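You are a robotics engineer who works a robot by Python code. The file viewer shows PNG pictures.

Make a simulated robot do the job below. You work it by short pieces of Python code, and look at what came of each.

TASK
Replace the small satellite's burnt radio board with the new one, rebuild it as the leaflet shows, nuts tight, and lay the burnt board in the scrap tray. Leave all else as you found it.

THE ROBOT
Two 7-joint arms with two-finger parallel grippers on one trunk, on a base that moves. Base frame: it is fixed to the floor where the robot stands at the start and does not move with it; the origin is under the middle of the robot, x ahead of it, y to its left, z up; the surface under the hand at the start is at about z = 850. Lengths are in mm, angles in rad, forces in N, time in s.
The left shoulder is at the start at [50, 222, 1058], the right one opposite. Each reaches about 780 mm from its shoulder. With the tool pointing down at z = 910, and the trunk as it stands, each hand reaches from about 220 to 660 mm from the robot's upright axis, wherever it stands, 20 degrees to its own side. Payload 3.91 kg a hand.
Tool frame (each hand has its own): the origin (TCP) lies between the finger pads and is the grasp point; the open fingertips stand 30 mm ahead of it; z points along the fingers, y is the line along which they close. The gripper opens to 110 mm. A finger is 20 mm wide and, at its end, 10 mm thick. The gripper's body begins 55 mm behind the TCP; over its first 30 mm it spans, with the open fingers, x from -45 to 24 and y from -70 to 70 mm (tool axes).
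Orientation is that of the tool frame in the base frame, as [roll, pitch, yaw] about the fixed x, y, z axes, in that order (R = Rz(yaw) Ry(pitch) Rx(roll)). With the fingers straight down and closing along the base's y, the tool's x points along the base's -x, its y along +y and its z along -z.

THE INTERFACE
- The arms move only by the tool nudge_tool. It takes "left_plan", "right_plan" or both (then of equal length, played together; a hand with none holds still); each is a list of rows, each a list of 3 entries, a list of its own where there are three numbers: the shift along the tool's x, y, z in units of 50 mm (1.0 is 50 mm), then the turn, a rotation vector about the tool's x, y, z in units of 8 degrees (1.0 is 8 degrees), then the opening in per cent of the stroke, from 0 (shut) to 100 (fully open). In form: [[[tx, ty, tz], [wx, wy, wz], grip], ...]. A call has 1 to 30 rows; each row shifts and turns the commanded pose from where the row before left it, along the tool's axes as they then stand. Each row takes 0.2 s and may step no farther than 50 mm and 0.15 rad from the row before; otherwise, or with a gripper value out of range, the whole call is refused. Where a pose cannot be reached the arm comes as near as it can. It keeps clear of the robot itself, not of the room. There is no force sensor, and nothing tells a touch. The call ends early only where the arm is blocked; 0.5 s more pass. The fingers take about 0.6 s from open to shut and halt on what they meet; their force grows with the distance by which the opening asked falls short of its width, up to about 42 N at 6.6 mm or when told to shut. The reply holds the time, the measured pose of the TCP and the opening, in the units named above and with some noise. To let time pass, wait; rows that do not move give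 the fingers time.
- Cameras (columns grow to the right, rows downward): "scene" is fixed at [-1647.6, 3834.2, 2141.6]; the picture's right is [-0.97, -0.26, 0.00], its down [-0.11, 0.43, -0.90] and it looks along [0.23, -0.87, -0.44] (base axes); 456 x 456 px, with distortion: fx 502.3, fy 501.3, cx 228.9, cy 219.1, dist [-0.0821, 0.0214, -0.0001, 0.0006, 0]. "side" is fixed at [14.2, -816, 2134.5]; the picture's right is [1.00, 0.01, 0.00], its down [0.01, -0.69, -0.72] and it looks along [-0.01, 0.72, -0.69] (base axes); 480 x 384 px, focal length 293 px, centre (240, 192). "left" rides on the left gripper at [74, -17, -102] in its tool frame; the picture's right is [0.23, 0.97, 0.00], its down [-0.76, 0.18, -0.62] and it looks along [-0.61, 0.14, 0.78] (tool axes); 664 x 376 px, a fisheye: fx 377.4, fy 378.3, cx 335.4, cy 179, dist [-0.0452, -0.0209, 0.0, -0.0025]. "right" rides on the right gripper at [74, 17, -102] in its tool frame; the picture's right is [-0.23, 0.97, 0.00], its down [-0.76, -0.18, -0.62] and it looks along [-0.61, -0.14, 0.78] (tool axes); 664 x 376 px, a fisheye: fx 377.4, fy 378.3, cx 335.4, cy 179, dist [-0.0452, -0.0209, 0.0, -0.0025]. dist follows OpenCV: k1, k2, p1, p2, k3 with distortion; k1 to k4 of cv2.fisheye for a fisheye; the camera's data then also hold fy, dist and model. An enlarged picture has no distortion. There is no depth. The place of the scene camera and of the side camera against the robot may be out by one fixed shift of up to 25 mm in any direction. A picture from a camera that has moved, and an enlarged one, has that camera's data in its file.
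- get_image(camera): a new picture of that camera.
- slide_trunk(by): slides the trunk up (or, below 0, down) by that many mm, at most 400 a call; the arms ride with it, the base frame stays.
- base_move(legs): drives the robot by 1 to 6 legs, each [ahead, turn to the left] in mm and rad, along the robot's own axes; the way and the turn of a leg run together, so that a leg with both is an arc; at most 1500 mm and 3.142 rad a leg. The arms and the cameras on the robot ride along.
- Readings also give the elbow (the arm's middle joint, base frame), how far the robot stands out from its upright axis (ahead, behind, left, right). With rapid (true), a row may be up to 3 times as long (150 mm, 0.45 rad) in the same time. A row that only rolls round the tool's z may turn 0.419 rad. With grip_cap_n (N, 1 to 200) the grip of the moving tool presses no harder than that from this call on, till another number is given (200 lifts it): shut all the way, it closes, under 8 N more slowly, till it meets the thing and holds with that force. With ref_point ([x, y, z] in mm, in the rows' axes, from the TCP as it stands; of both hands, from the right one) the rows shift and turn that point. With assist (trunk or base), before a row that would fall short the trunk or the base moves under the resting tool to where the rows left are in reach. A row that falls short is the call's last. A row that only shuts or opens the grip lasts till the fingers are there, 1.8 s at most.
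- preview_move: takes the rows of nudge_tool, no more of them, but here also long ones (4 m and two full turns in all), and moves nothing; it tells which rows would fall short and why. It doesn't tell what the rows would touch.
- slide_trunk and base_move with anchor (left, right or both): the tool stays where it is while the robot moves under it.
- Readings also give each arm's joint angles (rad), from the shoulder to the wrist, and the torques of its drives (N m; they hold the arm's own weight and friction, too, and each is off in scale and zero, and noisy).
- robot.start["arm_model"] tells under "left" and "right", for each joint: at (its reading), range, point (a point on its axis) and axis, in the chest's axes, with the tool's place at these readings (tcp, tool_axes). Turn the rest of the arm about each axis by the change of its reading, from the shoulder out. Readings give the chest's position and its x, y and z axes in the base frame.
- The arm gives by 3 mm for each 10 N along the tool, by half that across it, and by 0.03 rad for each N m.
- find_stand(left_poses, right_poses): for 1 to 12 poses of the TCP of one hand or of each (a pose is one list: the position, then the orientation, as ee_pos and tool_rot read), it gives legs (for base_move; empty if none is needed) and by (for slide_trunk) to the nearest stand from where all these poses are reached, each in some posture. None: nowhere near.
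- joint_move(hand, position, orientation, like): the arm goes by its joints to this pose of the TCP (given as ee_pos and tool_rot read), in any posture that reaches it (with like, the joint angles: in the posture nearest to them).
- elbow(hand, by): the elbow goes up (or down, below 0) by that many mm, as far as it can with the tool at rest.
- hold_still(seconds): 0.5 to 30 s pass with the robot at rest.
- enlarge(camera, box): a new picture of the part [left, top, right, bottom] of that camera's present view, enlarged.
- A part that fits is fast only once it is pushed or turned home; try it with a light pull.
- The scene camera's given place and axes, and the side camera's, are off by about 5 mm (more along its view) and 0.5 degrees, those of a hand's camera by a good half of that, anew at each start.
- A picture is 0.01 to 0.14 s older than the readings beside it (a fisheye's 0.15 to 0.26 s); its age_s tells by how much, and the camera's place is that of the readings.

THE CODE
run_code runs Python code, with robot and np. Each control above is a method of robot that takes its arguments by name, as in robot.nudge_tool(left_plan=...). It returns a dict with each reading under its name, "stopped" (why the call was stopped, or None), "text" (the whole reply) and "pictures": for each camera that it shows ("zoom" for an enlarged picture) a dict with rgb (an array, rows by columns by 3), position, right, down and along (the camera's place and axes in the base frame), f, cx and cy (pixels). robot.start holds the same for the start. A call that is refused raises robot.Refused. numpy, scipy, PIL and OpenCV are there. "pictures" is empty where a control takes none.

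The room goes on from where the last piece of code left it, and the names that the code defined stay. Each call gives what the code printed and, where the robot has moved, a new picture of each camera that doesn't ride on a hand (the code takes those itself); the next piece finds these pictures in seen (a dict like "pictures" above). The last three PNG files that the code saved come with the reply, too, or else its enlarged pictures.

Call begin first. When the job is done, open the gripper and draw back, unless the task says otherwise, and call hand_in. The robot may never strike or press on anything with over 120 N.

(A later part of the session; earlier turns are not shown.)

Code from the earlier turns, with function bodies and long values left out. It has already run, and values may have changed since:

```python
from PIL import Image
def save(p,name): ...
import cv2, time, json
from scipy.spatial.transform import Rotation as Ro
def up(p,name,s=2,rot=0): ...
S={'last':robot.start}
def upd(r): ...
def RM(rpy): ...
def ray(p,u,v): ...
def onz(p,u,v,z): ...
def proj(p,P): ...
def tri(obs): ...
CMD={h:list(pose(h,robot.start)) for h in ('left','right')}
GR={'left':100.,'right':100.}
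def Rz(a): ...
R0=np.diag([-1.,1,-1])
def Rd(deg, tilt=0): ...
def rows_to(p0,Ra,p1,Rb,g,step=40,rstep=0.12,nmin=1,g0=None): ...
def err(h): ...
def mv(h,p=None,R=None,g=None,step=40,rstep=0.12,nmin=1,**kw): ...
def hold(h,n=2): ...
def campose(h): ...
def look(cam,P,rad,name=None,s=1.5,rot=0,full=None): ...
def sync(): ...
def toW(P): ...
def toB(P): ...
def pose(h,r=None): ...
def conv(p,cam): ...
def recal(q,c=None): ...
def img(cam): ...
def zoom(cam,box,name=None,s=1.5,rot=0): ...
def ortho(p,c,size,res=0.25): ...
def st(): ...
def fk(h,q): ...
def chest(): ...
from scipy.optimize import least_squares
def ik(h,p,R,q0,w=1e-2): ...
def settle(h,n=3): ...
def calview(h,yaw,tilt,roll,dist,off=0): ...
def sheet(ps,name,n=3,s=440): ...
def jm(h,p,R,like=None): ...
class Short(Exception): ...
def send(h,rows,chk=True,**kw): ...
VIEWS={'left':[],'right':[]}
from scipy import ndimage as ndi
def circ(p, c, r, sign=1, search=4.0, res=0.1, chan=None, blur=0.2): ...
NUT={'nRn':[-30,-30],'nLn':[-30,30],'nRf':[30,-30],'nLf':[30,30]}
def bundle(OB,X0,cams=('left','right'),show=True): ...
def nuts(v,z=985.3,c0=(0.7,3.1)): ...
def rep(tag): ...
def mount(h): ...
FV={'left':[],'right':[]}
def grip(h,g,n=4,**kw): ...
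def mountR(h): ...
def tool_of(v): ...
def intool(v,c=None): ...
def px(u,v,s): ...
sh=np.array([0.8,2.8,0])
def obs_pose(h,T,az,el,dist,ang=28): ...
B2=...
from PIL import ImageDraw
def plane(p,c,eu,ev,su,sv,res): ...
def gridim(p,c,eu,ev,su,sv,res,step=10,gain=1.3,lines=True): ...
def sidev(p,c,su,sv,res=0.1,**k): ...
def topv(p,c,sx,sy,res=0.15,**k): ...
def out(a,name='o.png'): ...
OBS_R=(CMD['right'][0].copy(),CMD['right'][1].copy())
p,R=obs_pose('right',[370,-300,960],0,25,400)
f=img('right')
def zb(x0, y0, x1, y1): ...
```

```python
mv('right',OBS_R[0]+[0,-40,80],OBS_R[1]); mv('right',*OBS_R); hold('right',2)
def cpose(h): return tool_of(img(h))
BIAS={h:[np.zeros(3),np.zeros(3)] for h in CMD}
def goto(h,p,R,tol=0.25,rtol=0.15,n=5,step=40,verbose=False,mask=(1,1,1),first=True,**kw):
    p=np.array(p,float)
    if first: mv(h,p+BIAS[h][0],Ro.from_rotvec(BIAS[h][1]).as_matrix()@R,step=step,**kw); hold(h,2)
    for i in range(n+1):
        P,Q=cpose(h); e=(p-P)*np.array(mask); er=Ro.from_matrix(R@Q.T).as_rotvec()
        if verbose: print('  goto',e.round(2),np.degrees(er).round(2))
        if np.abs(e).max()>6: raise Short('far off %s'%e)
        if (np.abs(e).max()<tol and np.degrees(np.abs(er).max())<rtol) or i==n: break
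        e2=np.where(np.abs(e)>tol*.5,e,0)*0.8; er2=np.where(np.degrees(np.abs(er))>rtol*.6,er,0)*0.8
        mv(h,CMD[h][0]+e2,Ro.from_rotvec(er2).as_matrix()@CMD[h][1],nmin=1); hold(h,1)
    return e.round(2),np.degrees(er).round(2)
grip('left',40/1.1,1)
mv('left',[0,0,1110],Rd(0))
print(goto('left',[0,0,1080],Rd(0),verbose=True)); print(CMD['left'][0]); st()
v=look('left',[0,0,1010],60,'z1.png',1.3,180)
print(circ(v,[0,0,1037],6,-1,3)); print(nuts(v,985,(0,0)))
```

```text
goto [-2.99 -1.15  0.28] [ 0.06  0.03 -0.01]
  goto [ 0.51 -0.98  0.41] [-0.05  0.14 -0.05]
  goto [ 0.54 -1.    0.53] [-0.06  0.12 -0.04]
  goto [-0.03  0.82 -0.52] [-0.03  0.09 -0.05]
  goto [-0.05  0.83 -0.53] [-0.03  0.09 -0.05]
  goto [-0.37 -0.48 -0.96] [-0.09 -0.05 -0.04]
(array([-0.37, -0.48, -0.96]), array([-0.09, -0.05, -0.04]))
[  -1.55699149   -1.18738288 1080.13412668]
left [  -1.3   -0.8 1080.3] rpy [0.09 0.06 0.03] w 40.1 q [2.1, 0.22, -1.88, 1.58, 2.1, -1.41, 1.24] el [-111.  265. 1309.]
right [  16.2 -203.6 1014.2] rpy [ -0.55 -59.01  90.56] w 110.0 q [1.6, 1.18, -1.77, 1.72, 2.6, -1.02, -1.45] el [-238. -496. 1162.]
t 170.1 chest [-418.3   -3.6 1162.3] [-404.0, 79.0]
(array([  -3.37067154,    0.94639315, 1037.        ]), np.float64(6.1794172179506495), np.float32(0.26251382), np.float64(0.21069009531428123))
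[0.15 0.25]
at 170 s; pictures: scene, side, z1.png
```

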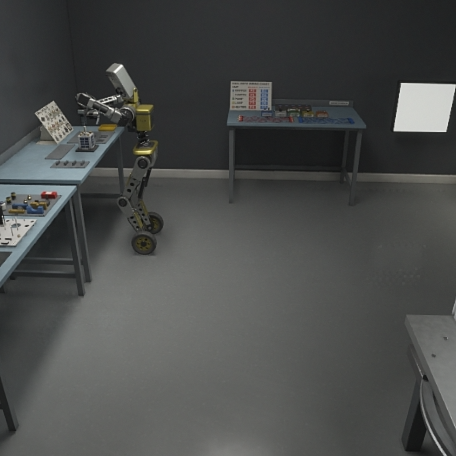

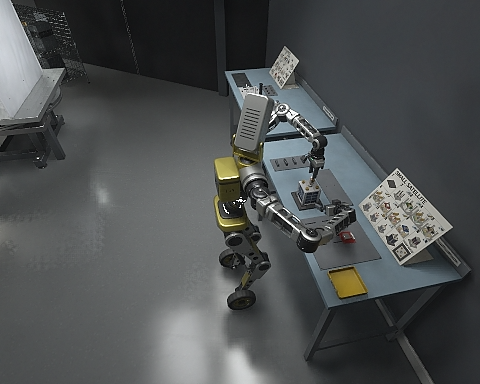

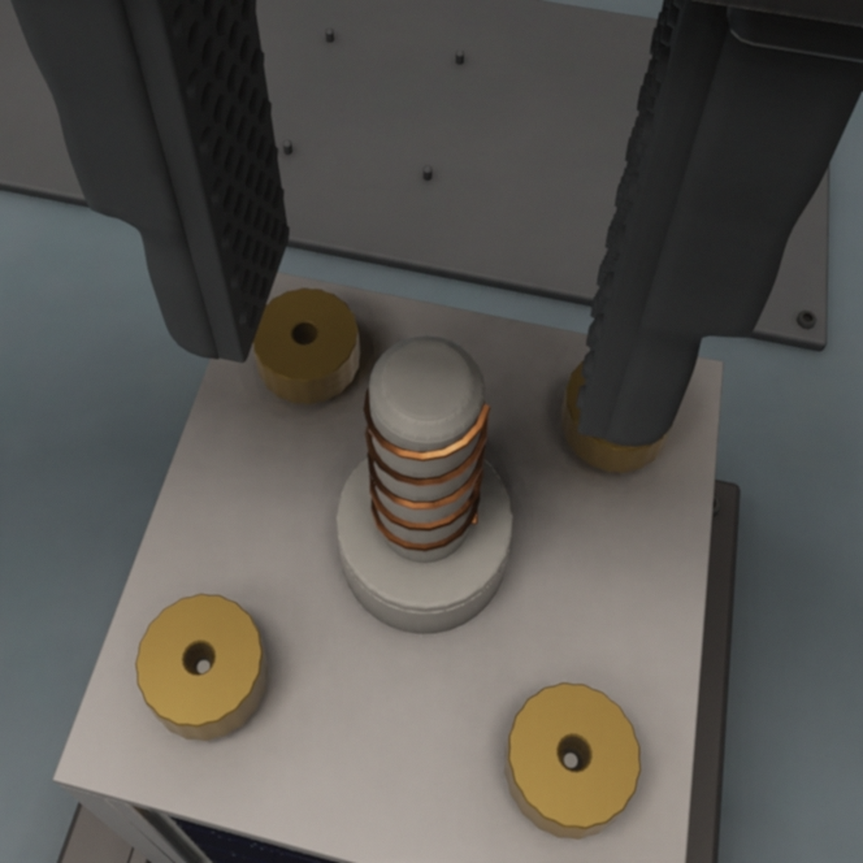

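```python
base=CMD['left'][0].copy()
for ax in (1,0):
    for d in [0.3*i for i in list(range(0,8))+list(range(6,-4,-1))]:
        p=base.copy(); p[ax]+=d; mv('left',p); hold('left',1); P,Q=cpose('left')
        print(ax,round(d,1),(P-base).round(2),(pose('left')[0]-base).round(1),S['last']['left_joint angles'],S['last']['chest position'])
    mv('left',base)
```

```text
1 0.0 [1.93 1.67 0.83] [0.3 0.3 0.2] [2.103, 0.215, -1.88, 1.58, 2.096, -1.407, 1.241] [-6.8, 347.1, 1162.3]
1 0.3 [1.9  1.57 0.83] [0.2 0.3 0.2] [2.103, 0.215, -1.88, 1.58, 2.096, -1.407, 1.241] [-6.8, 347.1, 1162.3]
1 0.6 [1.9  1.57 0.83] [0.2 0.3 0.2] [2.103, 0.215, -1.88, 1.58, 2.096, -1.407, 1.241] [-6.8, 347.1, 1162.3]
1 0.9 [ 0.05  2.21 -0.13] [1.2 0.3 0.3] [2.103, 0.218, -1.88, 1.583, 2.094, -1.407, 1.241] [-6.8, 347.0, 1162.3]
1 1.2 [ 0.06  2.22 -0.12] [1.2 0.3 0.3] [2.103, 0.218, -1.88, 1.583, 2.094, -1.407, 1.241] [-6.8, 347.1, 1162.3]
1 1.5 [ 0.62  4.65 -0.21] [ 0.7  1.9 -1.6] [2.103, 0.22, -1.881, 1.587, 2.093, -1.405, 1.241] [-6.8, 347.0, 1162.3]
1 1.8 [ 0.73  4.75 -0.21] [ 0.8  2.  -1.5] [2.103, 0.22, -1.881, 1.587, 2.093, -1.405, 1.241] [-6.8, 347.1, 1162.3]
1 2.1 [ 0.74  4.74 -0.2 ] [ 0.7  2.  -1.5] [2.103, 0.22, -1.881, 1.587, 2.093, -1.405, 1.241] [-6.8, 347.1, 1162.3]
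1 1.8 [ 0.75  4.75 -0.2 ] [ 0.7  2.  -1.5] [2.103, 0.22, -1.881, 1.587, 2.093, -1.405, 1.241] [-6.8, 347.1, 1162.3]
1 1.5 [ 0.74  4.75 -0.2 ] [ 0.7  2.  -1.5] [2.103, 0.22, -1.881, 1.587, 2.093, -1.405, 1.241] [-6.8, 347.1, 1162.3]
1 1.2 [ 2.34  2.36 -0.24] [ 0.9  0.8 -1. ] [2.119, 0.213, -1.899, 1.581, 2.112, -1.393, 1.234] [-4.9, 347.9, 1161.6]
1 0.9 [ 2.23  2.46 -0.27] [ 0.8  0.8 -1.1] [2.119, 0.213, -1.897, 1.583, 2.112, -1.395, 1.234] [-4.9, 347.9, 1161.6]
1 0.6 [ 2.23  2.46 -0.27] [ 0.8  0.8 -1.1] [2.119, 0.213, -1.897, 1.583, 2.112, -1.395, 1.234] [-4.9, 347.9, 1161.6]
1 0.3 [ 2.29  1.18 -1.29] [ 1.5  1.  -1.5] [2.117, 0.209, -1.897, 1.58, 2.112, -1.395, 1.234] [-4.9, 347.9, 1161.6]
1 0.0 [ 2.28  1.18 -1.4 ] [ 1.5  1.  -1.6] [2.117, 0.209, -1.897, 1.58, 2.112, -1.395, 1.234] [-4.9, 347.9, 1161.6]
1 -0.3 [ 2.32  1.28 -1.39] [ 1.6  1.1 -1.6] [2.117, 0.209, -1.897, 1.58, 2.112, -1.395, 1.234] [-4.9, 347.9, 1161.6]
1 -0.6 [ 2.31  1.27 -1.39] [ 1.6  1.1 -1.6] [2.117, 0.209, -1.897, 1.58, 2.112, -1.395, 1.234] [-4.9, 347.9, 1161.6]
1 -0.9 [0.95 0.74 0.99] [ 1.5  0.1 -1.7] [2.117, 0.206, -1.897, 1.576, 2.112, -1.395, 1.234] [-4.9, 347.9, 1161.6]
0 0.0 [0.96 1.82 0.69] [1.4 0.2 1.5] [2.119, 0.209, -1.895, 1.578, 2.112, -1.396, 1.234] [-4.9, 347.9, 1161.6]
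0 0.3 [ 1.9   2.56 -0.53] [ 0.6  0.6 -1.5] [2.117, 0.209, -1.897, 1.58, 2.11, -1.395, 1.234] [-4.9, 347.9, 1161.6]
0 0.6 [ 2.19  1.87 -0.67] [ 2.  -0.3 -1.5] [2.115, 0.209, -1.897, 1.574, 2.11, -1.396, 1.23] [-4.9, 347.9, 1161.6]
0 0.9 [ 2.19  1.87 -0.67] [ 2.  -0.3 -1.6] [2.115, 0.209, -1.897, 1.576, 2.11, -1.396, 1.23] [-4.9, 347.9, 1161.6]
0 1.2 [ 2.2   1.87 -0.67] [ 2.  -0.3 -1.5] [2.115, 0.209, -1.897, 1.576, 2.11, -1.396, 1.23] [-4.9, 347.9, 1161.6]
0 1.5 [ 3.1   2.86 -0.64] [ 1.8  0.4 -1.4] [2.114, 0.208, -1.897, 1.571, 2.11, -1.398, 1.229] [-4.9, 347.9, 1161.6]
0 1.8 [ 2.98  2.78 -0.64] [ 1.8  0.3 -1.4] [2.114, 0.208, -1.897, 1.571, 2.11, -1.396, 1.229] [-4.9, 347.9, 1161.6]
0 2.1 [ 3.08  2.76 -0.64] [ 1.8  0.3 -1.4] [2.114, 0.208, -1.897, 1.571, 2.11, -1.396, 1.229] [-4.9, 347.9, 1161.6]
0 1.8 [ 3.1   2.86 -0.64] [ 1.8  0.4 -1.4] [2.114, 0.208, -1.897, 1.571, 2.11, -1.396, 1.229] [-4.9, 347.9, 1161.6]
0 1.5 [ 3.1   2.86 -0.64] [ 1.8  0.4 -1.4] [2.114, 0.208, -1.897, 1.571, 2.11, -1.396, 1.229] [-4.9, 347.9, 1161.6]
0 1.2 [ 3.1   2.86 -0.64] [ 1.8  0.3 -1.4] [2.114, 0.208, -1.897, 1.571, 2.11, -1.396, 1.229] [-4.9, 347.9, 1161.6]
0 0.9 [ 1.7   1.17 -0.52] [ 2.1  0.6 -1.1] [2.115, 0.209, -1.895, 1.576, 2.11, -1.396, 1.232] [-4.9, 347.9, 1161.6]
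0 0.6 [ 1.71  1.28 -0.43] [ 2.1  0.7 -1.1] [2.115, 0.209, -1.895, 1.574, 2.11, -1.396, 1.232] [-4.9, 347.9, 1161.6]
0 0.3 [1.14 0.97 0.7 ] [-0.1  1.4 -0.3] [2.117, 0.209, -1.895, 1.58, 2.11, -1.396, 1.234] [-4.9, 347.9, 1161.6]
0 0.0 [1.25 1.06 0.7 ] [ 0.   1.5 -0.3] [2.117, 0.209, -1.895, 1.58, 2.11, -1.396, 1.234] [-4.9, 347.9, 1161.6]
0 -0.3 [1.24 1.05 0.59] [ 0.   1.5 -0.4] [2.117, 0.209, -1.895, 1.58, 2.11, -1.396, 1.234] [-4.9, 347.9, 1161.6]
0 -0.6 [1.24 1.05 0.59] [-0.1  1.4 -0.4] [2.117, 0.209, -1.895, 1.58, 2.11, -1.396, 1.234] [-4.9, 347.9, 1161.6]
0 -0.9 [ 0.13  1.9  -0.26] [-0.3  0.6 -0.4] [2.117, 0.211, -1.895, 1.583, 2.11, -1.395, 1.237] [-4.9, 347.9, 1161.6]
at 194 s; pictures: scene, side
```

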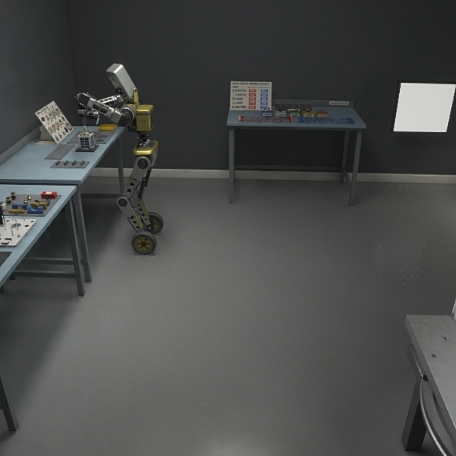

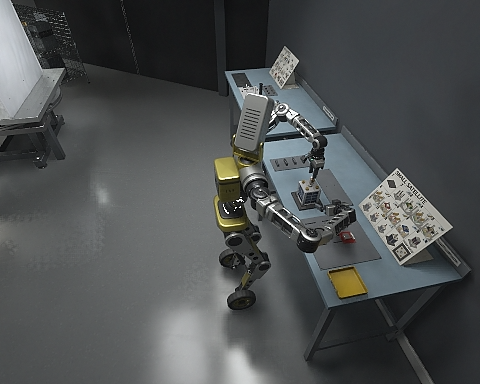

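```python
f0=img('left'); uv=proj(f0,[-10,0,985])[0]; box=[uv[0]-85,max(0,uv[1]-85),uv[0]+85,uv[1]+85]
ref=zoom('left',box)
def fixed(v):
    q=dict(v); q['pos0']=ref['pos0']; q['R0']=ref['R0']; return recal(q)
def nh(v):
    o=[]
    for k in ('nRn','nLn'):
        P,R,s,e=circ(v,NUT[k]+[985],2.45,1,5,chan=lambda o:o[...,0]-o[...,2]*0.9); o.append(P[:2]-NUT[k])
    return np.mean(o,0)
n0=nh(ref); T0=tool_of(ref)[0]
for ax in (1,0):
    for d in [0.3*i for i in list(range(0,8))+list(range(6,-4,-1))]:
        p=base.copy(); p[ax]+=d; mv('left',p); hold('left',2); v=zoom('left',box)
        print(ax,round(d,1),'true',(n0-nh(fixed(v))).round(2),'camdata',(tool_of(v)[0]-T0).round(2),'tcp',(pose('left')[0]-base).round(1),'seen',nh(v).round(2))
    mv('left',base)
out(np.zeros((8,8,3)))
```

```text
1 0.0 true [ 0.9  -0.01] camdata [-0.24 -0.05 -0.12] tcp [ 0.6 -0.4 -0.3] seen [0.41 0.12]
1 0.3 true [0.93 0.01] camdata [-0.23 -0.05 -0.11] tcp [ 0.6 -0.4 -0.2] seen [0.4 0.1]
1 0.6 true [0.95 1.06] camdata [-0.88  1.22  0.15] tcp [ 0.2  2.5 -1.1] seen [-0.23  0.17]
1 0.9 true [0.91 1.  ] camdata [-0.88  1.21  0.15] tcp [ 0.2  2.5 -1.1] seen [-0.2   0.23]
1 1.2 true [0.89 0.99] camdata [-0.91  1.11  0.15] tcp [ 0.2  2.4 -1.1] seen [-0.2   0.15]
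1 1.5 true [0.91 0.99] camdata [-0.88  1.21  0.15] tcp [ 0.2  2.5 -1.1] seen [-0.19  0.23]
1 1.8 true [0.92 2.07] camdata [-1.21  2.08 -0.5 ] tcp [ 0.8  2.5 -1. ] seen [-0.76  0.14]
1 2.1 true [0.88 2.01] camdata [-1.23  1.98 -0.5 ] tcp [ 0.8  2.4 -1. ] seen [-0.75  0.12]
1 1.8 true [0.87 2.  ] camdata [-1.24  1.99 -0.5 ] tcp [ 0.8  2.4 -1. ] seen [-0.75  0.14]
1 1.5 true [0.89 2.01] camdata [-1.23  1.98 -0.5 ] tcp [ 0.8  2.4 -1. ] seen [-0.76  0.12]
1 1.2 true [0.94 0.96] camdata [ 0.46  0.39 -1.03] tcp [ 0.4  2.9 -0.6] seen [ 0.82 -0.29]
1 0.9 true [0.94 1.  ] camdata [ 0.49  0.49 -1.03] tcp [ 0.4  3.  -0.6] seen [ 0.86 -0.25]
1 0.6 true [0.95 1.01] camdata [ 0.49  0.49 -1.03] tcp [ 0.4  3.  -0.6] seen [ 0.84 -0.27]
1 0.3 true [ 0.99 -0.04] camdata [ 0.1  -0.78 -0.8 ] tcp [ 0.4  1.2 -1.7] seen [ 0.29 -0.63]
1 0.0 true [1.01 0.01] camdata [ 0.13 -0.68 -0.8 ] tcp [ 0.4  1.3 -1.7] seen [ 0.31 -0.59]
1 -0.3 true [1.01 0.02] camdata [ 0.13 -0.68 -0.8 ] tcp [ 0.4  1.3 -1.7] seen [ 0.31 -0.6 ]
1 -0.6 true [1.   0.01] camdata [ 0.13 -0.68 -0.8 ] tcp [ 0.4  1.3 -1.7] seen [ 0.32 -0.6 ]
1 -0.9 true [ 1.05 -1.03] camdata [-0.44  0.34 -0.26] tcp [ 1.  -0.4 -1.6] seen [-0.03  1.64]
0 0.0 true [ 1.01 -0.02] camdata [-0.82  0.41  0.68] tcp [ 0.2  1.  -0.5] seen [-0.25  0.79]
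0 0.3 true [ 0.97 -0.06] camdata [-0.84  0.31  0.68] tcp [ 0.2  0.9 -0.5] seen [-0.24  0.74]
0 0.6 true [ 1.95 -0.04] camdata [ 1.74  0.24 -0.07] tcp [ 1.1 -0.4 -1.5] seen [1.17 0.43]
0 0.9 true [ 1.96 -0.05] camdata [1.75 0.24 0.04] tcp [ 1.1 -0.4 -1.4] seen [1.2  0.45]
0 1.2 true [ 1.98 -0.02] camdata [1.75 0.24 0.04] tcp [ 1.1 -0.4 -1.4] seen [1.19 0.41]
0 1.5 true [ 1.99 -0.02] camdata [1.75 0.24 0.04] tcp [ 1.2 -0.4 -1.4] seen [1.18 0.41]
0 1.8 true [2.95 0.01] camdata [ 2.56  1.88 -2.24] tcp [ 3.2  1.9 -1.5] seen [0.57 1.88]
0 2.1 true [ 2.97 -0.  ] camdata [ 2.47  1.9  -2.13] tcp [ 3.2  1.9 -1.4] seen [0.5  1.92]
0 1.8 true [2.98 0.02] camdata [ 2.49  2.   -2.14] tcp [ 3.2  2.  -1.4] seen [0.51 1.98]
0 1.5 true [2.99 0.01] camdata [ 2.5   2.   -2.13] tcp [ 3.2  1.9 -1.4] seen [0.51 1.99]
0 1.2 true [2.98 0.01] camdata [ 2.47  1.9  -2.14] tcp [ 3.2  1.9 -1.4] seen [0.49 1.89]
0 0.9 true [2.2  0.05] camdata [ 0.9  -1.37  0.5 ] tcp [2.3 1.  0.1] seen [ 0.28 -1.2 ]
0 0.6 true [2.22 0.07] camdata [ 0.89 -1.37  0.5 ] tcp [2.4 1.  0.1] seen [ 0.25 -1.22]
0 0.3 true [ 1.5  -0.17] camdata [0.52 0.73 0.01] tcp [ 1.5  0.1 -1. ] seen [0.4  1.04]
0 0.0 true [ 1.46 -0.19] camdata [0.53 0.74 0.02] tcp [ 1.5 -0.  -1. ] seen [0.46 1.1 ]
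0 -0.3 true [ 1.49 -0.16] camdata [0.53 0.74 0.02] tcp [ 1.5  0.1 -1. ] seen [0.43 1.06]
0 -0.6 true [ 0.52 -0.22] camdata [-1.8   0.97 -0.26] tcp [-0.5 -0.3 -1.4] seen [-0.9   1.53]
0 -0.9 true [ 0.51 -0.21] camdata [-1.71  0.95 -0.37] tcp [-0.5 -0.3 -1.5] seen [-0.84  1.49]
at 226 s; pictures: scene, side, o.png
```

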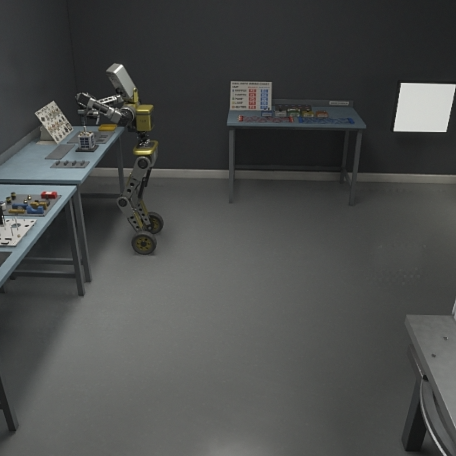

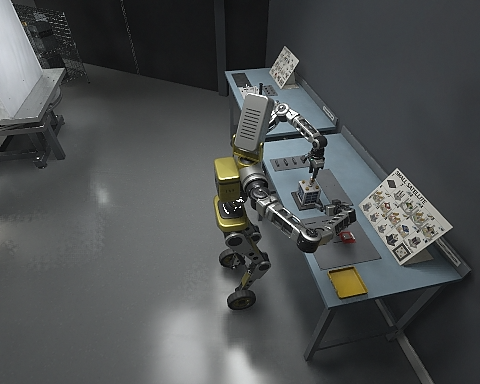

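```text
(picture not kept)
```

```python
def seg(a,b,step=1.5,pol=0,trim=0.6):
    a=np.array(a,float);b=np.array(b,float);L=np.linalg.norm(b-a);t=(b-a)/L
    s=np.linspace(trim,L-trim,max(2,int(L/step))); return np.c_[a+s[:,None]*t,np.tile(t,(len(s),1)),np.full(len(s),pol)]
def ring(c,r,n=24,pol=0,a0=0,a1=360):
    th=np.radians(np.linspace(a0,a1,n,endpoint=False)); z=0*th
    return np.c_[np.array(c,float)+r*np.c_[np.cos(th),np.sin(th),z],-np.sin(th),np.cos(th),z,z+pol]
def rect(cx,cy,z,sx,sy,step=2,pol=0):
    c=[[cx-sx/2,cy-sy/2,z],[cx+sx/2,cy-sy/2,z],[cx+sx/2,cy+sy/2,z],[cx-sx/2,cy+sy/2,z]]
    return np.vstack([seg(c[i],c[(i+1)%4],step,pol) for i in range(4)])
def hitbox(o,P,lo,hi):
    d=P-o; d=np.where(np.abs(d)<1e-9,1e-9,d); t1=(np.array(lo)-o)/d; t2=(np.array(hi)-o)/d
    tn=np.minimum(t1,t2).max(1); tf=np.maximum(t1,t2).min(1); return (tn<tf)&(tn<0.995)&(tf>0)
def fingerboxes(w,m=0.7):
    B=[([-45,-70,-90],[26,70,-53])]
    for s in (-1,1):
        for (z0,z1,t) in ((12,30.5,10.5),(-60,12,17)):
            y=sorted([s*(w/2-m*0.3),s*(w/2+t+m)]); B.append(([-10-m,y[0],z0],[10+m,y[1],z1+m]))
    return B
def fit(v,M,R,t,dof=(1,1,1,0,0,1),ranges=(3,1.5,0.8,0.5),occ=(),oocc=(),prior=None,minmag=1.0,chan=None):
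    # v: picture(s) with cameras in some frame; M: model edge samples; R,t: first guess of the model's pose in that frame
    vs_=v if isinstance(v,list) else [v]; Ms=M if isinstance(M,list) else [M]*len(vs_)
    R=R.copy();t=np.array(t,float);dof=np.array(dof,bool);t00=t.copy();R00=R.copy()
    ims=[ndi.gaussian_filter((np.asarray(q['rgb'],np.float32) if chan is None else chan(np.asarray(q['rgb'],np.float32))[...,None]),(0.8,0.8,0)) for q in vs_]
    for rg in ranges:
        D=[]
        for q,im,Mq in zip(vs_,ims,Ms):
            P=Mq[:,:3]@R.T+t; T=Mq[:,3:6]@R.T; uv=proj(q,P); d=proj(q,P+T*0.1)-uv; d/=np.linalg.norm(d,axis=1)[:,None]+1e-12; nrm=np.c_[d[:,1],-d[:,0]]
            sc=q['f']/((P-q['position'])@q['along']); H,W=im.shape[:2]
            ok=(uv>4).all(1)&(uv[:,0]<W-5)&(uv[:,1]<H-5)
            for lo,hi in (q.get('occ',()) or occ): ok&=~hitbox(q['position'],P,lo,hi)
            for lo,hi in oocc: ok&=~hitbox(R.T@(q['position']-t),Mq[:,:3],lo,hi)
            k=max(3,rg*np.median(sc)); ss=np.arange(-k,k+.01,0.5); S_=uv[:,None]+ss[None,:,None]*nrm[:,None]
            pr=np.stack([ndi.map_coordinates(im[...,c],[S_[...,1],S_[...,0]],order=1,mode='nearest') for c in range(im.shape[2])],-1)
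            g=np.gradient(pr,0.5,axis=1); mag=np.sqrt((g**2).mean(2)); pol=Mq[:,6:7]
            mag=np.where(pol!=0,mag*(np.sign(g.mean(2))==-pol),mag)
            j=(mag*np.exp(-0.5*(ss/(k*0.9))**2)).argmax(1); ii=np.arange(len(j)); ok&=(j>0)&(j<len(ss)-1); 
            wgt=np.clip(mag-0.7*mag[ii,j][:,None],0,None)*(np.abs(np.arange(len(ss))[None]-j[:,None])<=4)
            off=(wgt*ss).sum(1)/(wgt.sum(1)+1e-9); ok&=mag[ii,j]>minmag
            D.append((q,Mq[ok,:3],(uv+off[:,None]*nrm)[ok],nrm[ok],sc[ok]))
        def upd_(x):
            y=np.zeros(6); y[dof]=x; return Ro.from_rotvec(y[3:]/50).as_matrix()@R,t+y[:3]
        def f(x):
            R1,t1=upd_(x); r=[((proj(q,Pm@R1.T+t1)-u)*n_).sum(1)/sc for q,Pm,u,n_,sc in D if len(Pm)]
            if prior is not None: r.append(np.r_[t1-t00,np.degrees(Ro.from_matrix(R1@R00.T).as_rotvec())]/np.array(prior)*0.3)
            return np.concatenate(r)
        s=least_squares(f,np.zeros(dof.sum()),loss='cauchy',f_scale=max(0.1,rg/5)); R,t=upd_(s.x)
    n=sum(len(d[1]) for d in D); e=np.abs(s.fun[:n])
    return R,t,dict(n=n,inl=round(float((e<0.25).mean()),2),med=round(float(np.median(e)),3))
def overlay(v,M,R,t,s=1.5,rot=180,gain=1.2,col=(0,255,0),base=None):
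    im=base or Image.fromarray(np.clip(255*(np.asarray(v['rgb'])/255.)**(1/gain),0,255).astype(np.uint8)).resize((int(v['rgb'].shape[1]*s),int(v['rgb'].shape[0]*s)),Image.LANCZOS)
    d=ImageDraw.Draw(im)
    for u,w in (proj(v,M[:,:3]@R.T+t)+.5)*s-.5: d.rectangle([u-.5,w-.5,u+.5,w+.5],fill=col)
    return im.rotate(rot) if rot else im
def tlook(h,Pt,rad):
    # enlargement around a tool-frame point; cameras given in the tool frame
    f=dict(FULL[h]); uv=proj(f,Pt)[0]; w=f['f']*rad/np.linalg.norm(np.array(Pt)-f['position'])
    v=zoom(h,[max(0,uv[0]-w),max(0,uv[1]-w),min(664,uv[0]+w),min(376,uv[1]+w)]); q=intool(v); q['world']=v
    q['occ']=fingerboxes(S['last'][h+'_gripper_width']); return q
FULL={h:intool(img(h)) for h in ('left','right')}
def w2t(h,P,Rw=np.eye(3),Rtool=None):
    p,R=CMD[h]; R=R if Rtool is None else Rtool; return R.T@Rw, R.T@(np.array(P,float)-p)
def eul(R): return np.degrees(Ro.from_matrix(R).as_rotvec()).round(2)
def locate(h,M,P,Rw=np.eye(3),rad=60,center=None,dof=(1,1,1,0,0,1),name=None,v=None,**k):
    # returns the part's pose in the frame of the commanded poses: go there to be on it
    if v is None: v=tlook(h,w2t(h,P if center is None else center)[1],rad)
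    Rt=tool_of(v['world'])[1]; R,t=w2t(h,P,Rw,Rt)
    R,t,info=fit(v,M,R,t,dof,**k)
    if name: overlay(v,M,R,t).save(name)
    info['v']=v; info['Rt']=R; info['tt']=t; info['tilt']=eul(Rt@CMD[h][1].T)
    return CMD[h][0]+CMD[h][1]@t, CMD[h][1]@R, info
def show(x): print(x[0].round(2),eul(x[1]),{k:v for k,v in x[2].items() if k in('n','inl','med','tilt')})
M_TOP=np.vstack([rect(0,0,-14,100,100,3)]+[ring(c+[0],2.45,16) for c in NUT.values()]+[ring(c+[0],9.95,24) for c in NUT.values()])
mv('left',[0,0,1080],Rd(0)); hold('left',2)
x=locate('left',M_TOP,[0,0,985],name='o.png',rad=70); show(x)
x=locate('left',M_TOP,[0,0,985],rad=70,dof=(1,1,1,1,1,1)); show(x)
```

```text
[ -1.9   -2.3  984.64] [ 0.    0.04 -0.02] {'n': 218, 'inl': 0.89, 'med': 0.07, 'tilt': array([-0.  , -0.04, -0.01])}
[ -1.91  -2.28 984.65] [-0.05  0.02 -0.03] {'n': 219, 'inl': 0.87, 'med': 0.081, 'tilt': array([-0.  , -0.04, -0.01])}
at 227 s; pictures: scene, side, o.png
```

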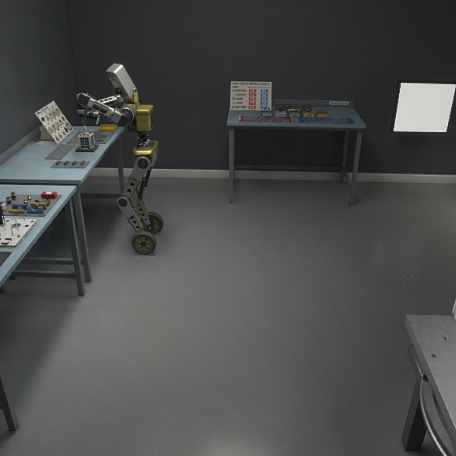

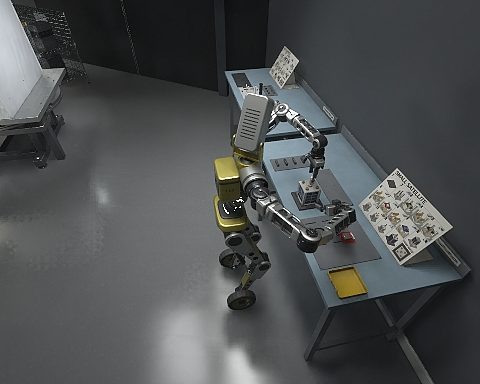

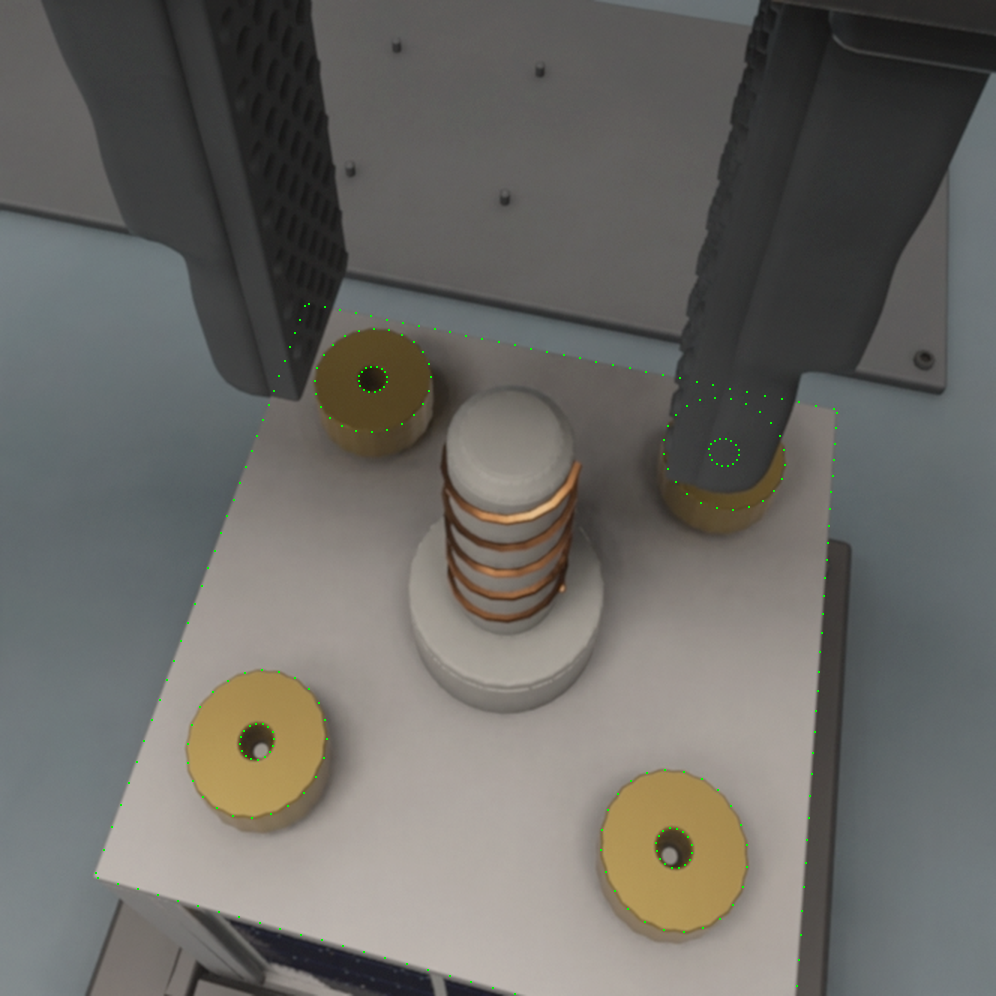

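```python
CMD['left'][0]=CMD['left'][0]+[1.9,2.3,0.36]
mv('left',[0,0,1080]); hold('left',2)
x=locate('left',M_TOP,[0,0,985],rad=70); show(x)
mv('left',[0,0,1030],step=15); hold('left',2)
def watch(c=(0,0,995),rad=52,su=110,sv=70,res=0.11,h='right',**k):
    v=look(h,c,rad); S['wv']=v
    return sidev(v,list(c),su,sv,res,**k) if h=='right' else gridim(v,list(c),[-1,0,0],[0,0,1],su,sv,res,**k)
a=watch(sv=55,c=(0,0,990))
grip('left',0,6,grip_cap_n=15); hold('left',2); print(S['last']['left_gripper_width'],S['last']['left_joint torques'])
mv('left',[0,0,1033],step=1); hold('left',3); print(S['last']['left_gripper_width'],S['last']['left_joint torques'],pose('left')[0])
b=watch(sv=55,c=(0,0,990)); out(np.vstack([a,b]))
```

```text
[  0.02   0.95 984.58] [-0.01 -0.02  0.01] {'n': 215, 'inl': 0.91, 'med': 0.081, 'tilt': array([ 0.01,  0.02, -0.02])}
15.3 [12.52, 2.36, 5.63, -1.8, 0.03, 0.14, 0.01]
15.3 [12.73, 2.36, 5.57, -1.71, 0.02, 0.14, 0.03] [  -1.76473067   -1.15097158 1031.4       ]
at 235 s; pictures: scene, side, o.png
```

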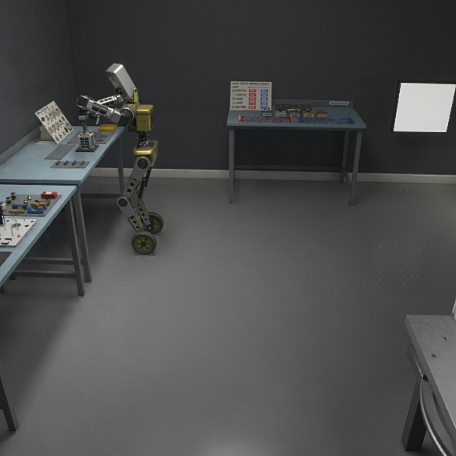

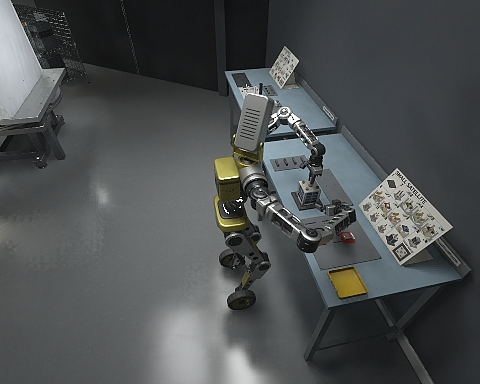

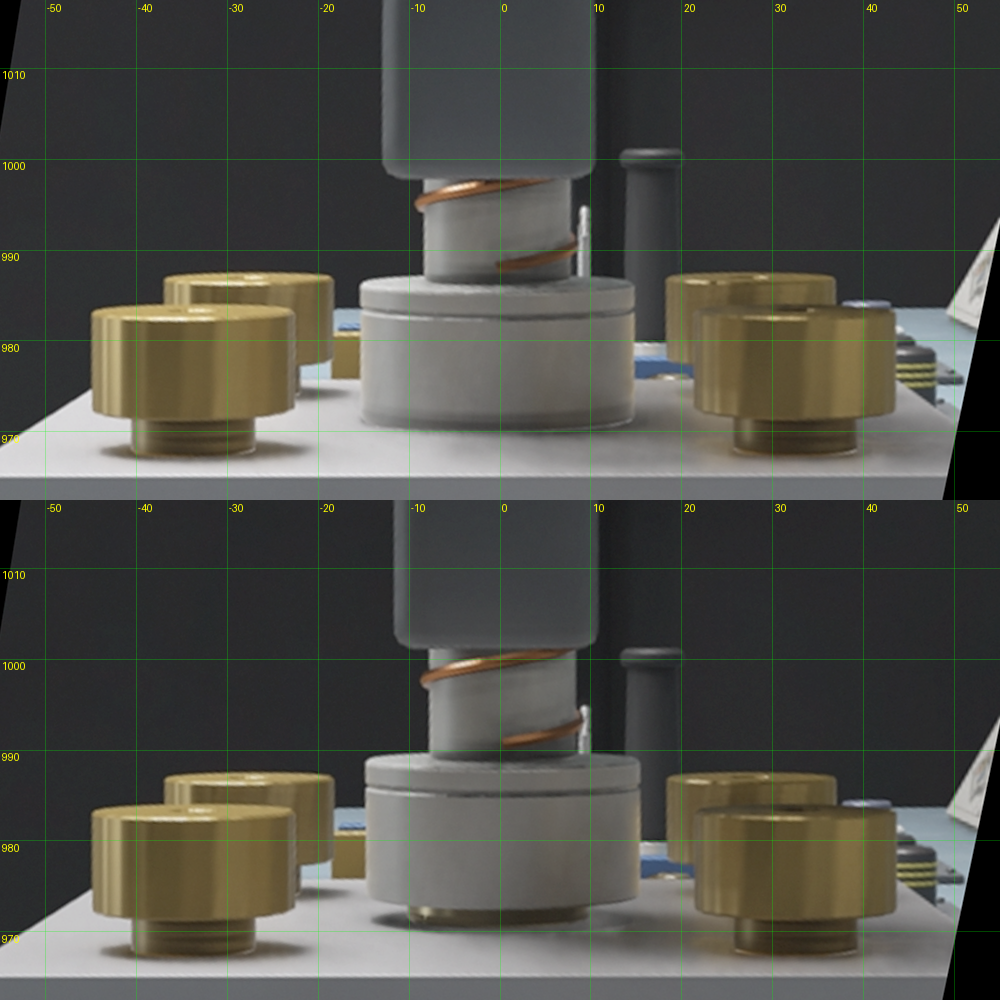

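```python
mv('left',[0,0,1050],step=4); mv('left',[0,0,1090],step=20); hold('left',2)
a=watch(sv=40,c=(0,0,982)); out(a,'z1.png')
for L in FV.values():
    for v in L: v['pos0']=v['pos0']-sh; recal(v)
out(topv(FV['left'][2],[60,250,853],440,480,0.5,step=50),'z2.png')
out(topv(FV['right'][2],[70,-260,853],440,440,0.5,step=50),'z3.png')
```

```text
at 238 s; pictures: scene, side, z1.png, z2.png, z3.png
```

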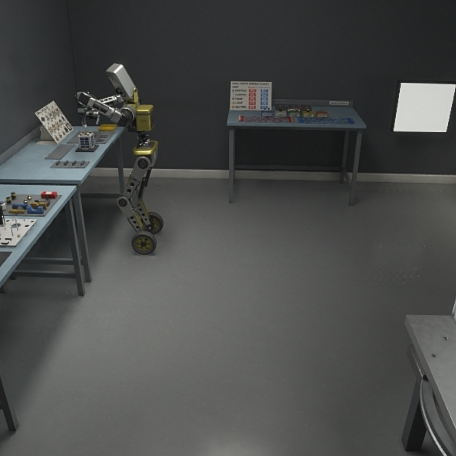

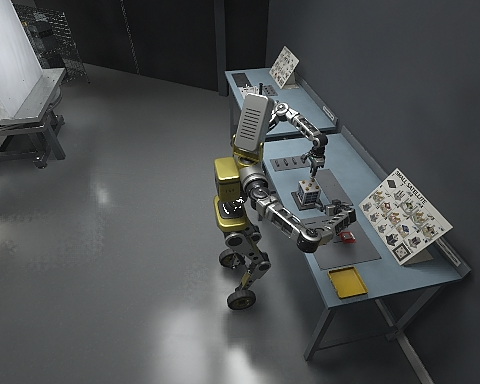

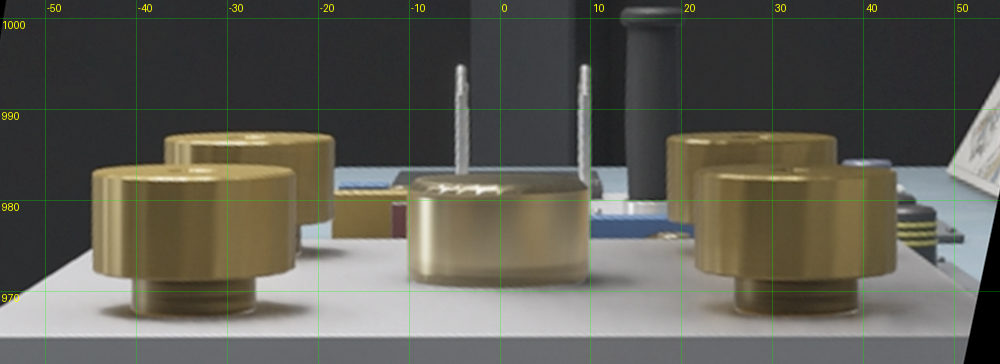

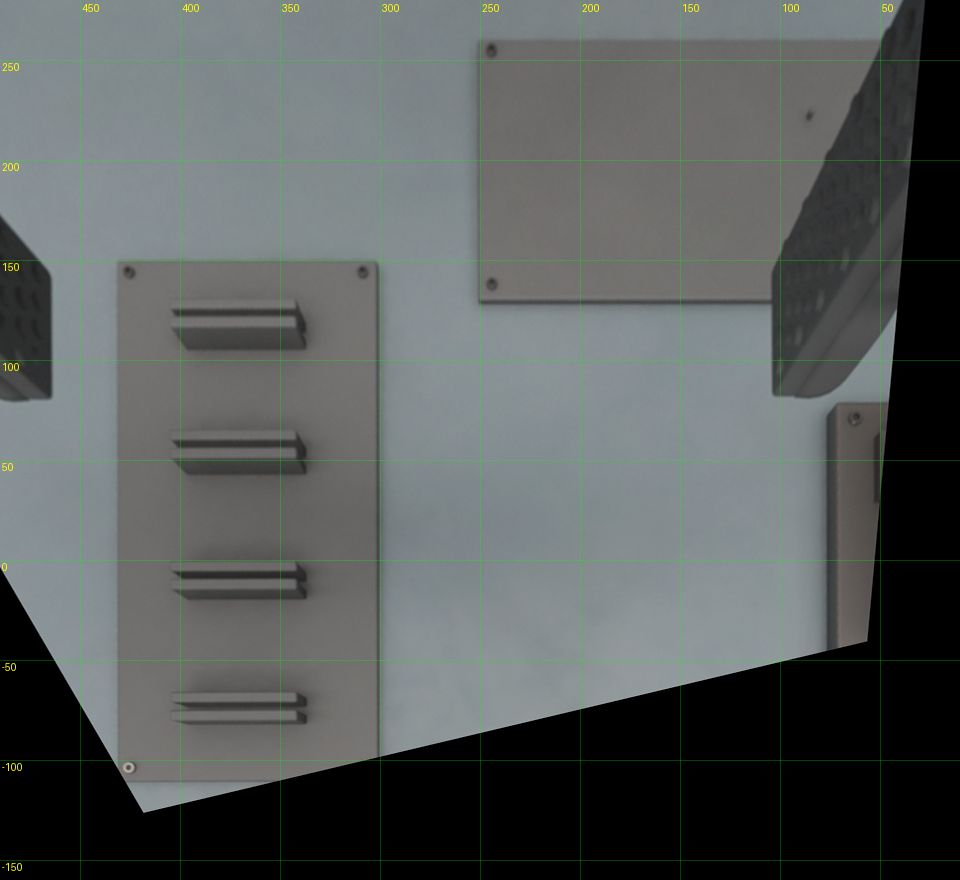

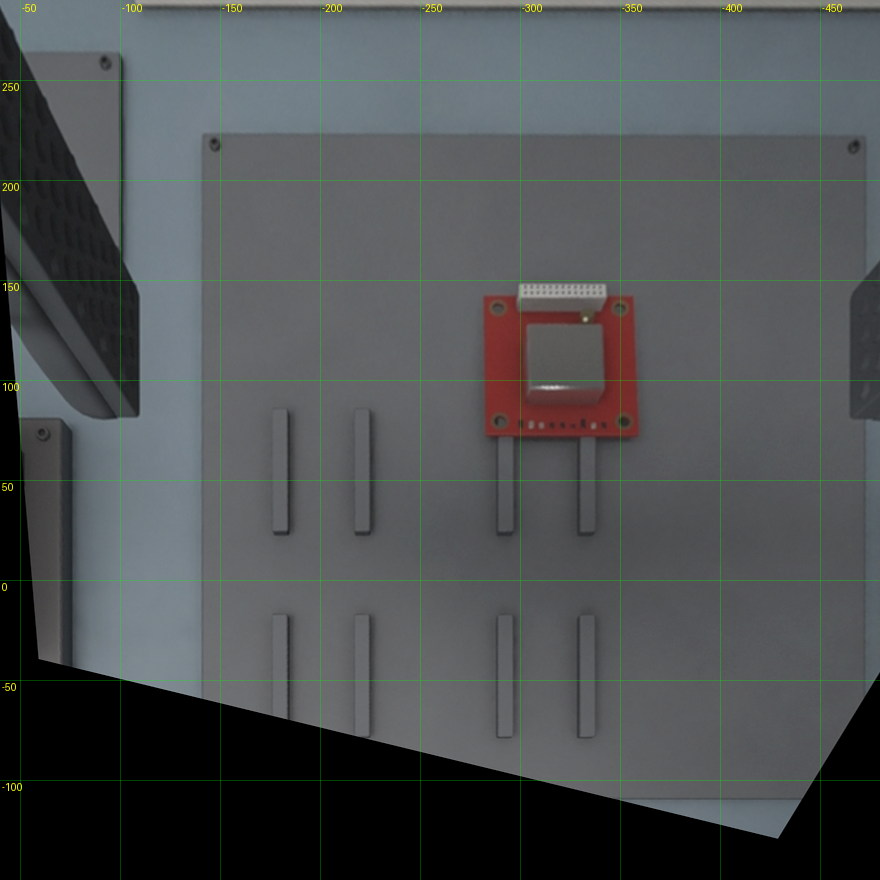

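```python
mv('left',[60,200,1050]); hold('left',2)
va=look('left',[135,243,853],25); 
mv('left',[130,130,1000]); hold('left',2)
vb=look('left',[135,243,853],25)
mv('left',[40,200,980]); hold('left',2)
vc=look('left',[135,243,853],25)
out(np.hstack([topv(v,[135,243,853],40,40,0.1,step=5) for v in (va,vb,vc)]))
print([v['position'].round(0) for v in (va,vb,vc)])
```

```text
[array([ -14.,  184., 1153.]), array([  56.,  115., 1102.]), array([ -33.,  183., 1084.])]
at 243 s; pictures: scene, side, o.png
```

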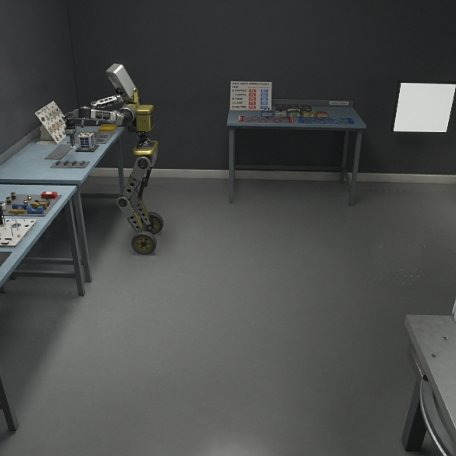

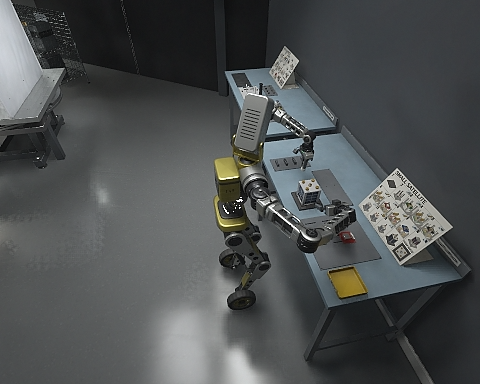

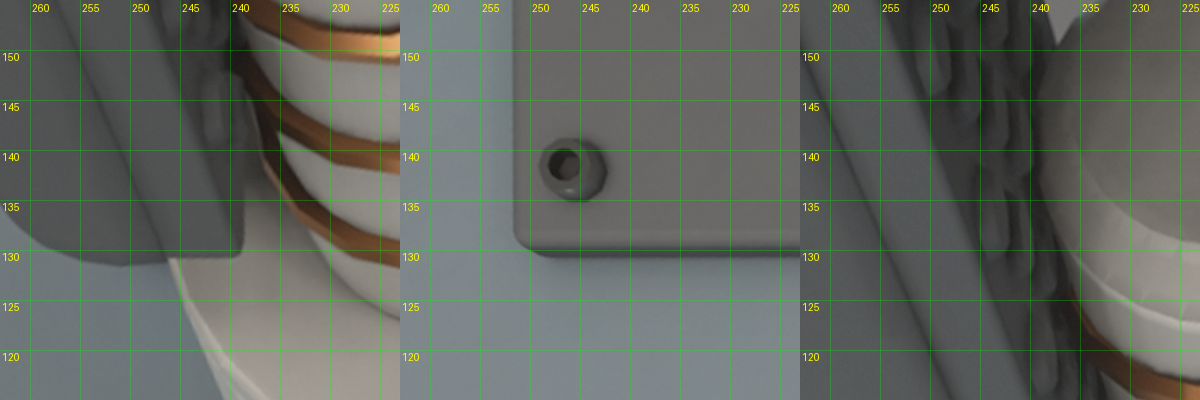

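```python
vr=look('right',[138,-95,853],25)
out(np.hstack([topv(v,[138,-95,853],40,40,0.1,step=5) for v in (vr,VIEWS['right'][0],VIEWS['left'][3],VIEWS['right'][5])]))
print([v['position'].round(0) for v in (vr,VIEWS['right'][0],VIEWS['left'][3],VIEWS['right'][5])])
```

```text
[array([   4., -333., 1005.]), array([ -95.,    5., 1219.]), array([ -85.,   45., 1218.]), array([ -31.,  -11., 1247.])]
at 243 s; pictures: o.png
```

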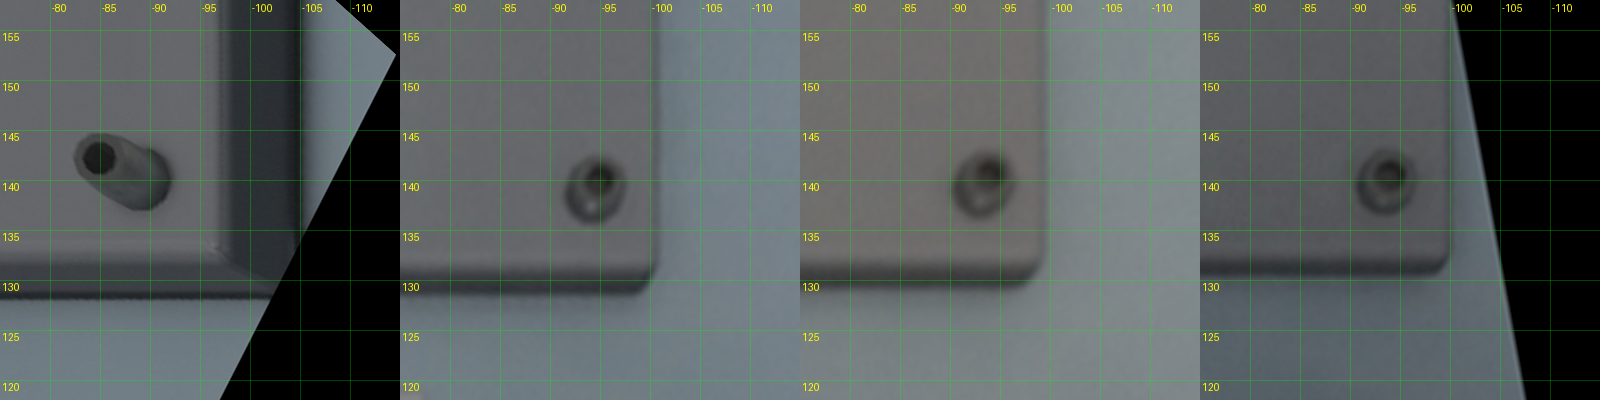

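```python
mv('left',[165,210,980]); mv('left',[165,210,922],step=20); hold('left',1)
for z in (917,915,914,913):
    mv('left',[165,210,z],step=2); hold('left',2); print(z,pose('left')[0].round(1),S['last']['left_joint torques'])
grip('left',40/1.1,4); mv('left',[165,210,990],step=20); hold('left',2)
v=look('left',[165,210,885],60,'z1.png',1.2,180); st()
PARK={'ant':np.array([165,210,913.])}
```

```text
917 [163.2 207.9 916.4] [15.88, 0.41, 4.47, -1.05, 0.02, 0.09, 0.01]
915 [162.5 208.  912.6] [15.98, 0.31, 4.65, -1.1, 0.0, 0.13, 0.02]
914 [162.5 208.  912.2] [14.45, 0.51, 3.97, -0.94, 0.09, 0.13, 0.01]
913 [162.5 208.  912.2] [13.46, 0.22, 3.72, -0.97, 0.05, 0.18, 0.04]
left [164.7 209.9 988.8] rpy [-0.03  0.    0.15] w 40.5 q [1.82, 0.43, -2.03, 1.01, 1.95, -1.4, 0.5] el [ -94.  330. 1221.]
right [  16.4 -203.8 1014.3] rpy [ -0.32 -58.9   90.27] w 110.0 q [1.61, 1.18, -1.78, 1.72, 2.6, -1.03, -1.45] el [-238. -493. 1166.]
t 253.5 chest [-417.2   -3.4 1160.6] [-404.0, 79.0]
at 254 s; pictures: scene, side, z1.png
```

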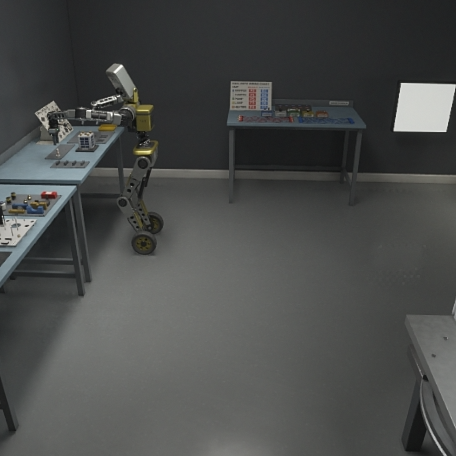

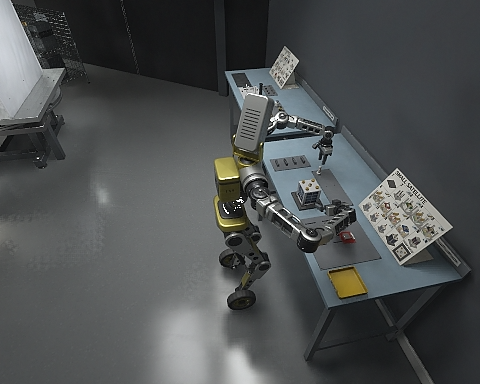

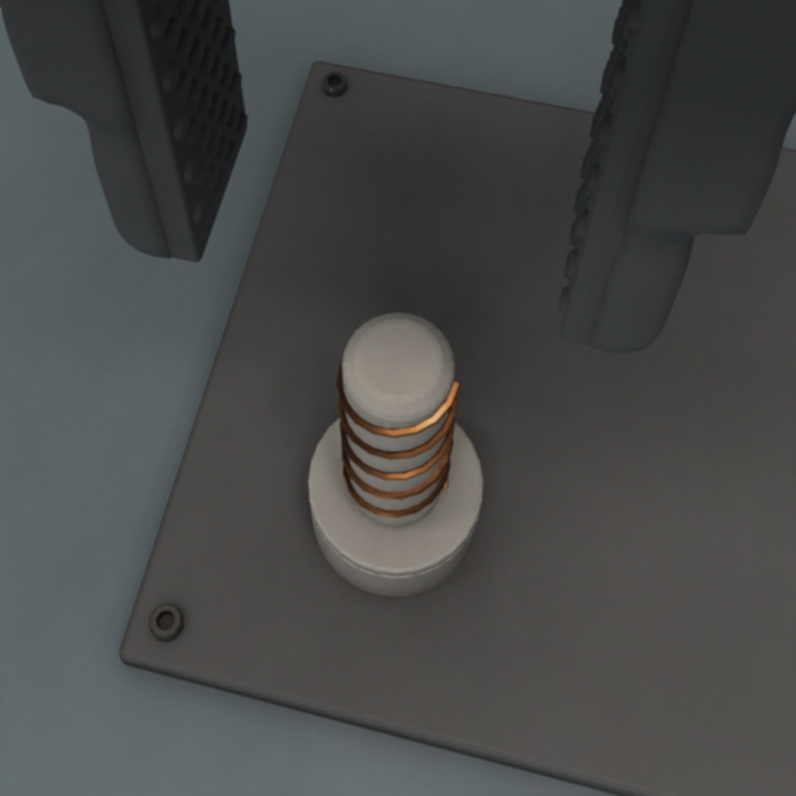

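```python
def yaw_of(h): 
    R=CMD[h][1]@R0.T; return np.degrees(np.arctan2(R[1,0],R[0,0]))
YW={'left':0.,'right':None}
def roll(h,yaw,dz=0,rstep=0.14,g=None,**kw):
    # turn about the vertical to the (unwrapped) yaw, rising by dz
    if g is not None: GR[h]=g
    d=np.radians(yaw-YW[h]); n=int(max(1,np.ceil(abs(d)/rstep)))
    rows=[[[0,0,-dz/n/50],[0,0,-d/n/np.radians(8)],float(GR[h])]]*n
    r=send(h,rows,**kw); CMD[h]=[CMD[h][0]+CMD[h][1]@[0,0,-dz],CMD[h][1]@Rz(-d)]; YW[h]=yaw; return r
def servo(h,M,P,off,Rw=np.eye(3),n=4,tol=0.6,name=None,**k):
    # put the TCP (x,y) over the part's point off; whole-mm steps
    P=np.array(P,float)
    for i in range(n):
        x=locate(h,M,P,Rw,name=name,**k); P=x[0]
        e=(x[0]+x[1]@np.array(off,float)-CMD[h][0])[:2]
        if np.abs(e).max()<=tol or i==n-1: break
        if np.abs(e).max()>5 or x[2]['inl']<0.4: raise Short('servo doubt %s %s'%(e,x[2]['inl']))
        d=np.where(np.abs(e)>tol,np.round(e),0); mv(h,CMD[h][0]+np.r_[d,0]); hold(h,2)
    print('servo',i,'err',e.round(2),'at',x[0].round(2),eul(x[1]),x[2]['inl'],x[2]['n'],'tilt',x[2]['tilt']); return x
def tq(h): return np.array(S['last'][h+'_joint torques'])
grip('left',32/1.1,1,grip_cap_n=200)
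mv('left',[100,150,1060]); mv('left',[-30,-30,1060]); 
roll('left',-200,rstep=0.4); mv('left',[-30,-30,1025],step=20); hold('left',2); st()
x=servo('left',M_TOP,[0,0,985],[-30,-30,0],center=[-15,-15,985],rad=65,name='z1.png')
```

```text
left [ -32.1  -31.2 1023.5] rpy [ -0.03  -0.17 160.06] w 32.0 q [1.74, 0.18, -1.59, 1.67, 1.74, -1.57, -2.0] el [ -78.  253. 1212.]
right [  16.4 -203.9 1014.3] rpy [ -0.32 -58.9   90.27] w 110.0 q [1.61, 1.18, -1.78, 1.72, 2.6, -1.03, -1.45] el [-238. -494. 1159.]
t 261.3 chest [-416.8   -3.1 1161.3] [-404.0, 79.0]
servo 2 err [-0.31 -0.  ] at [  1.65   1.04 985.37] [-0.17 -0.19  0.08] 0.87 225 tilt [ 0.17  0.19 -0.  ]
at 264 s; pictures: scene, side, z1.png
```

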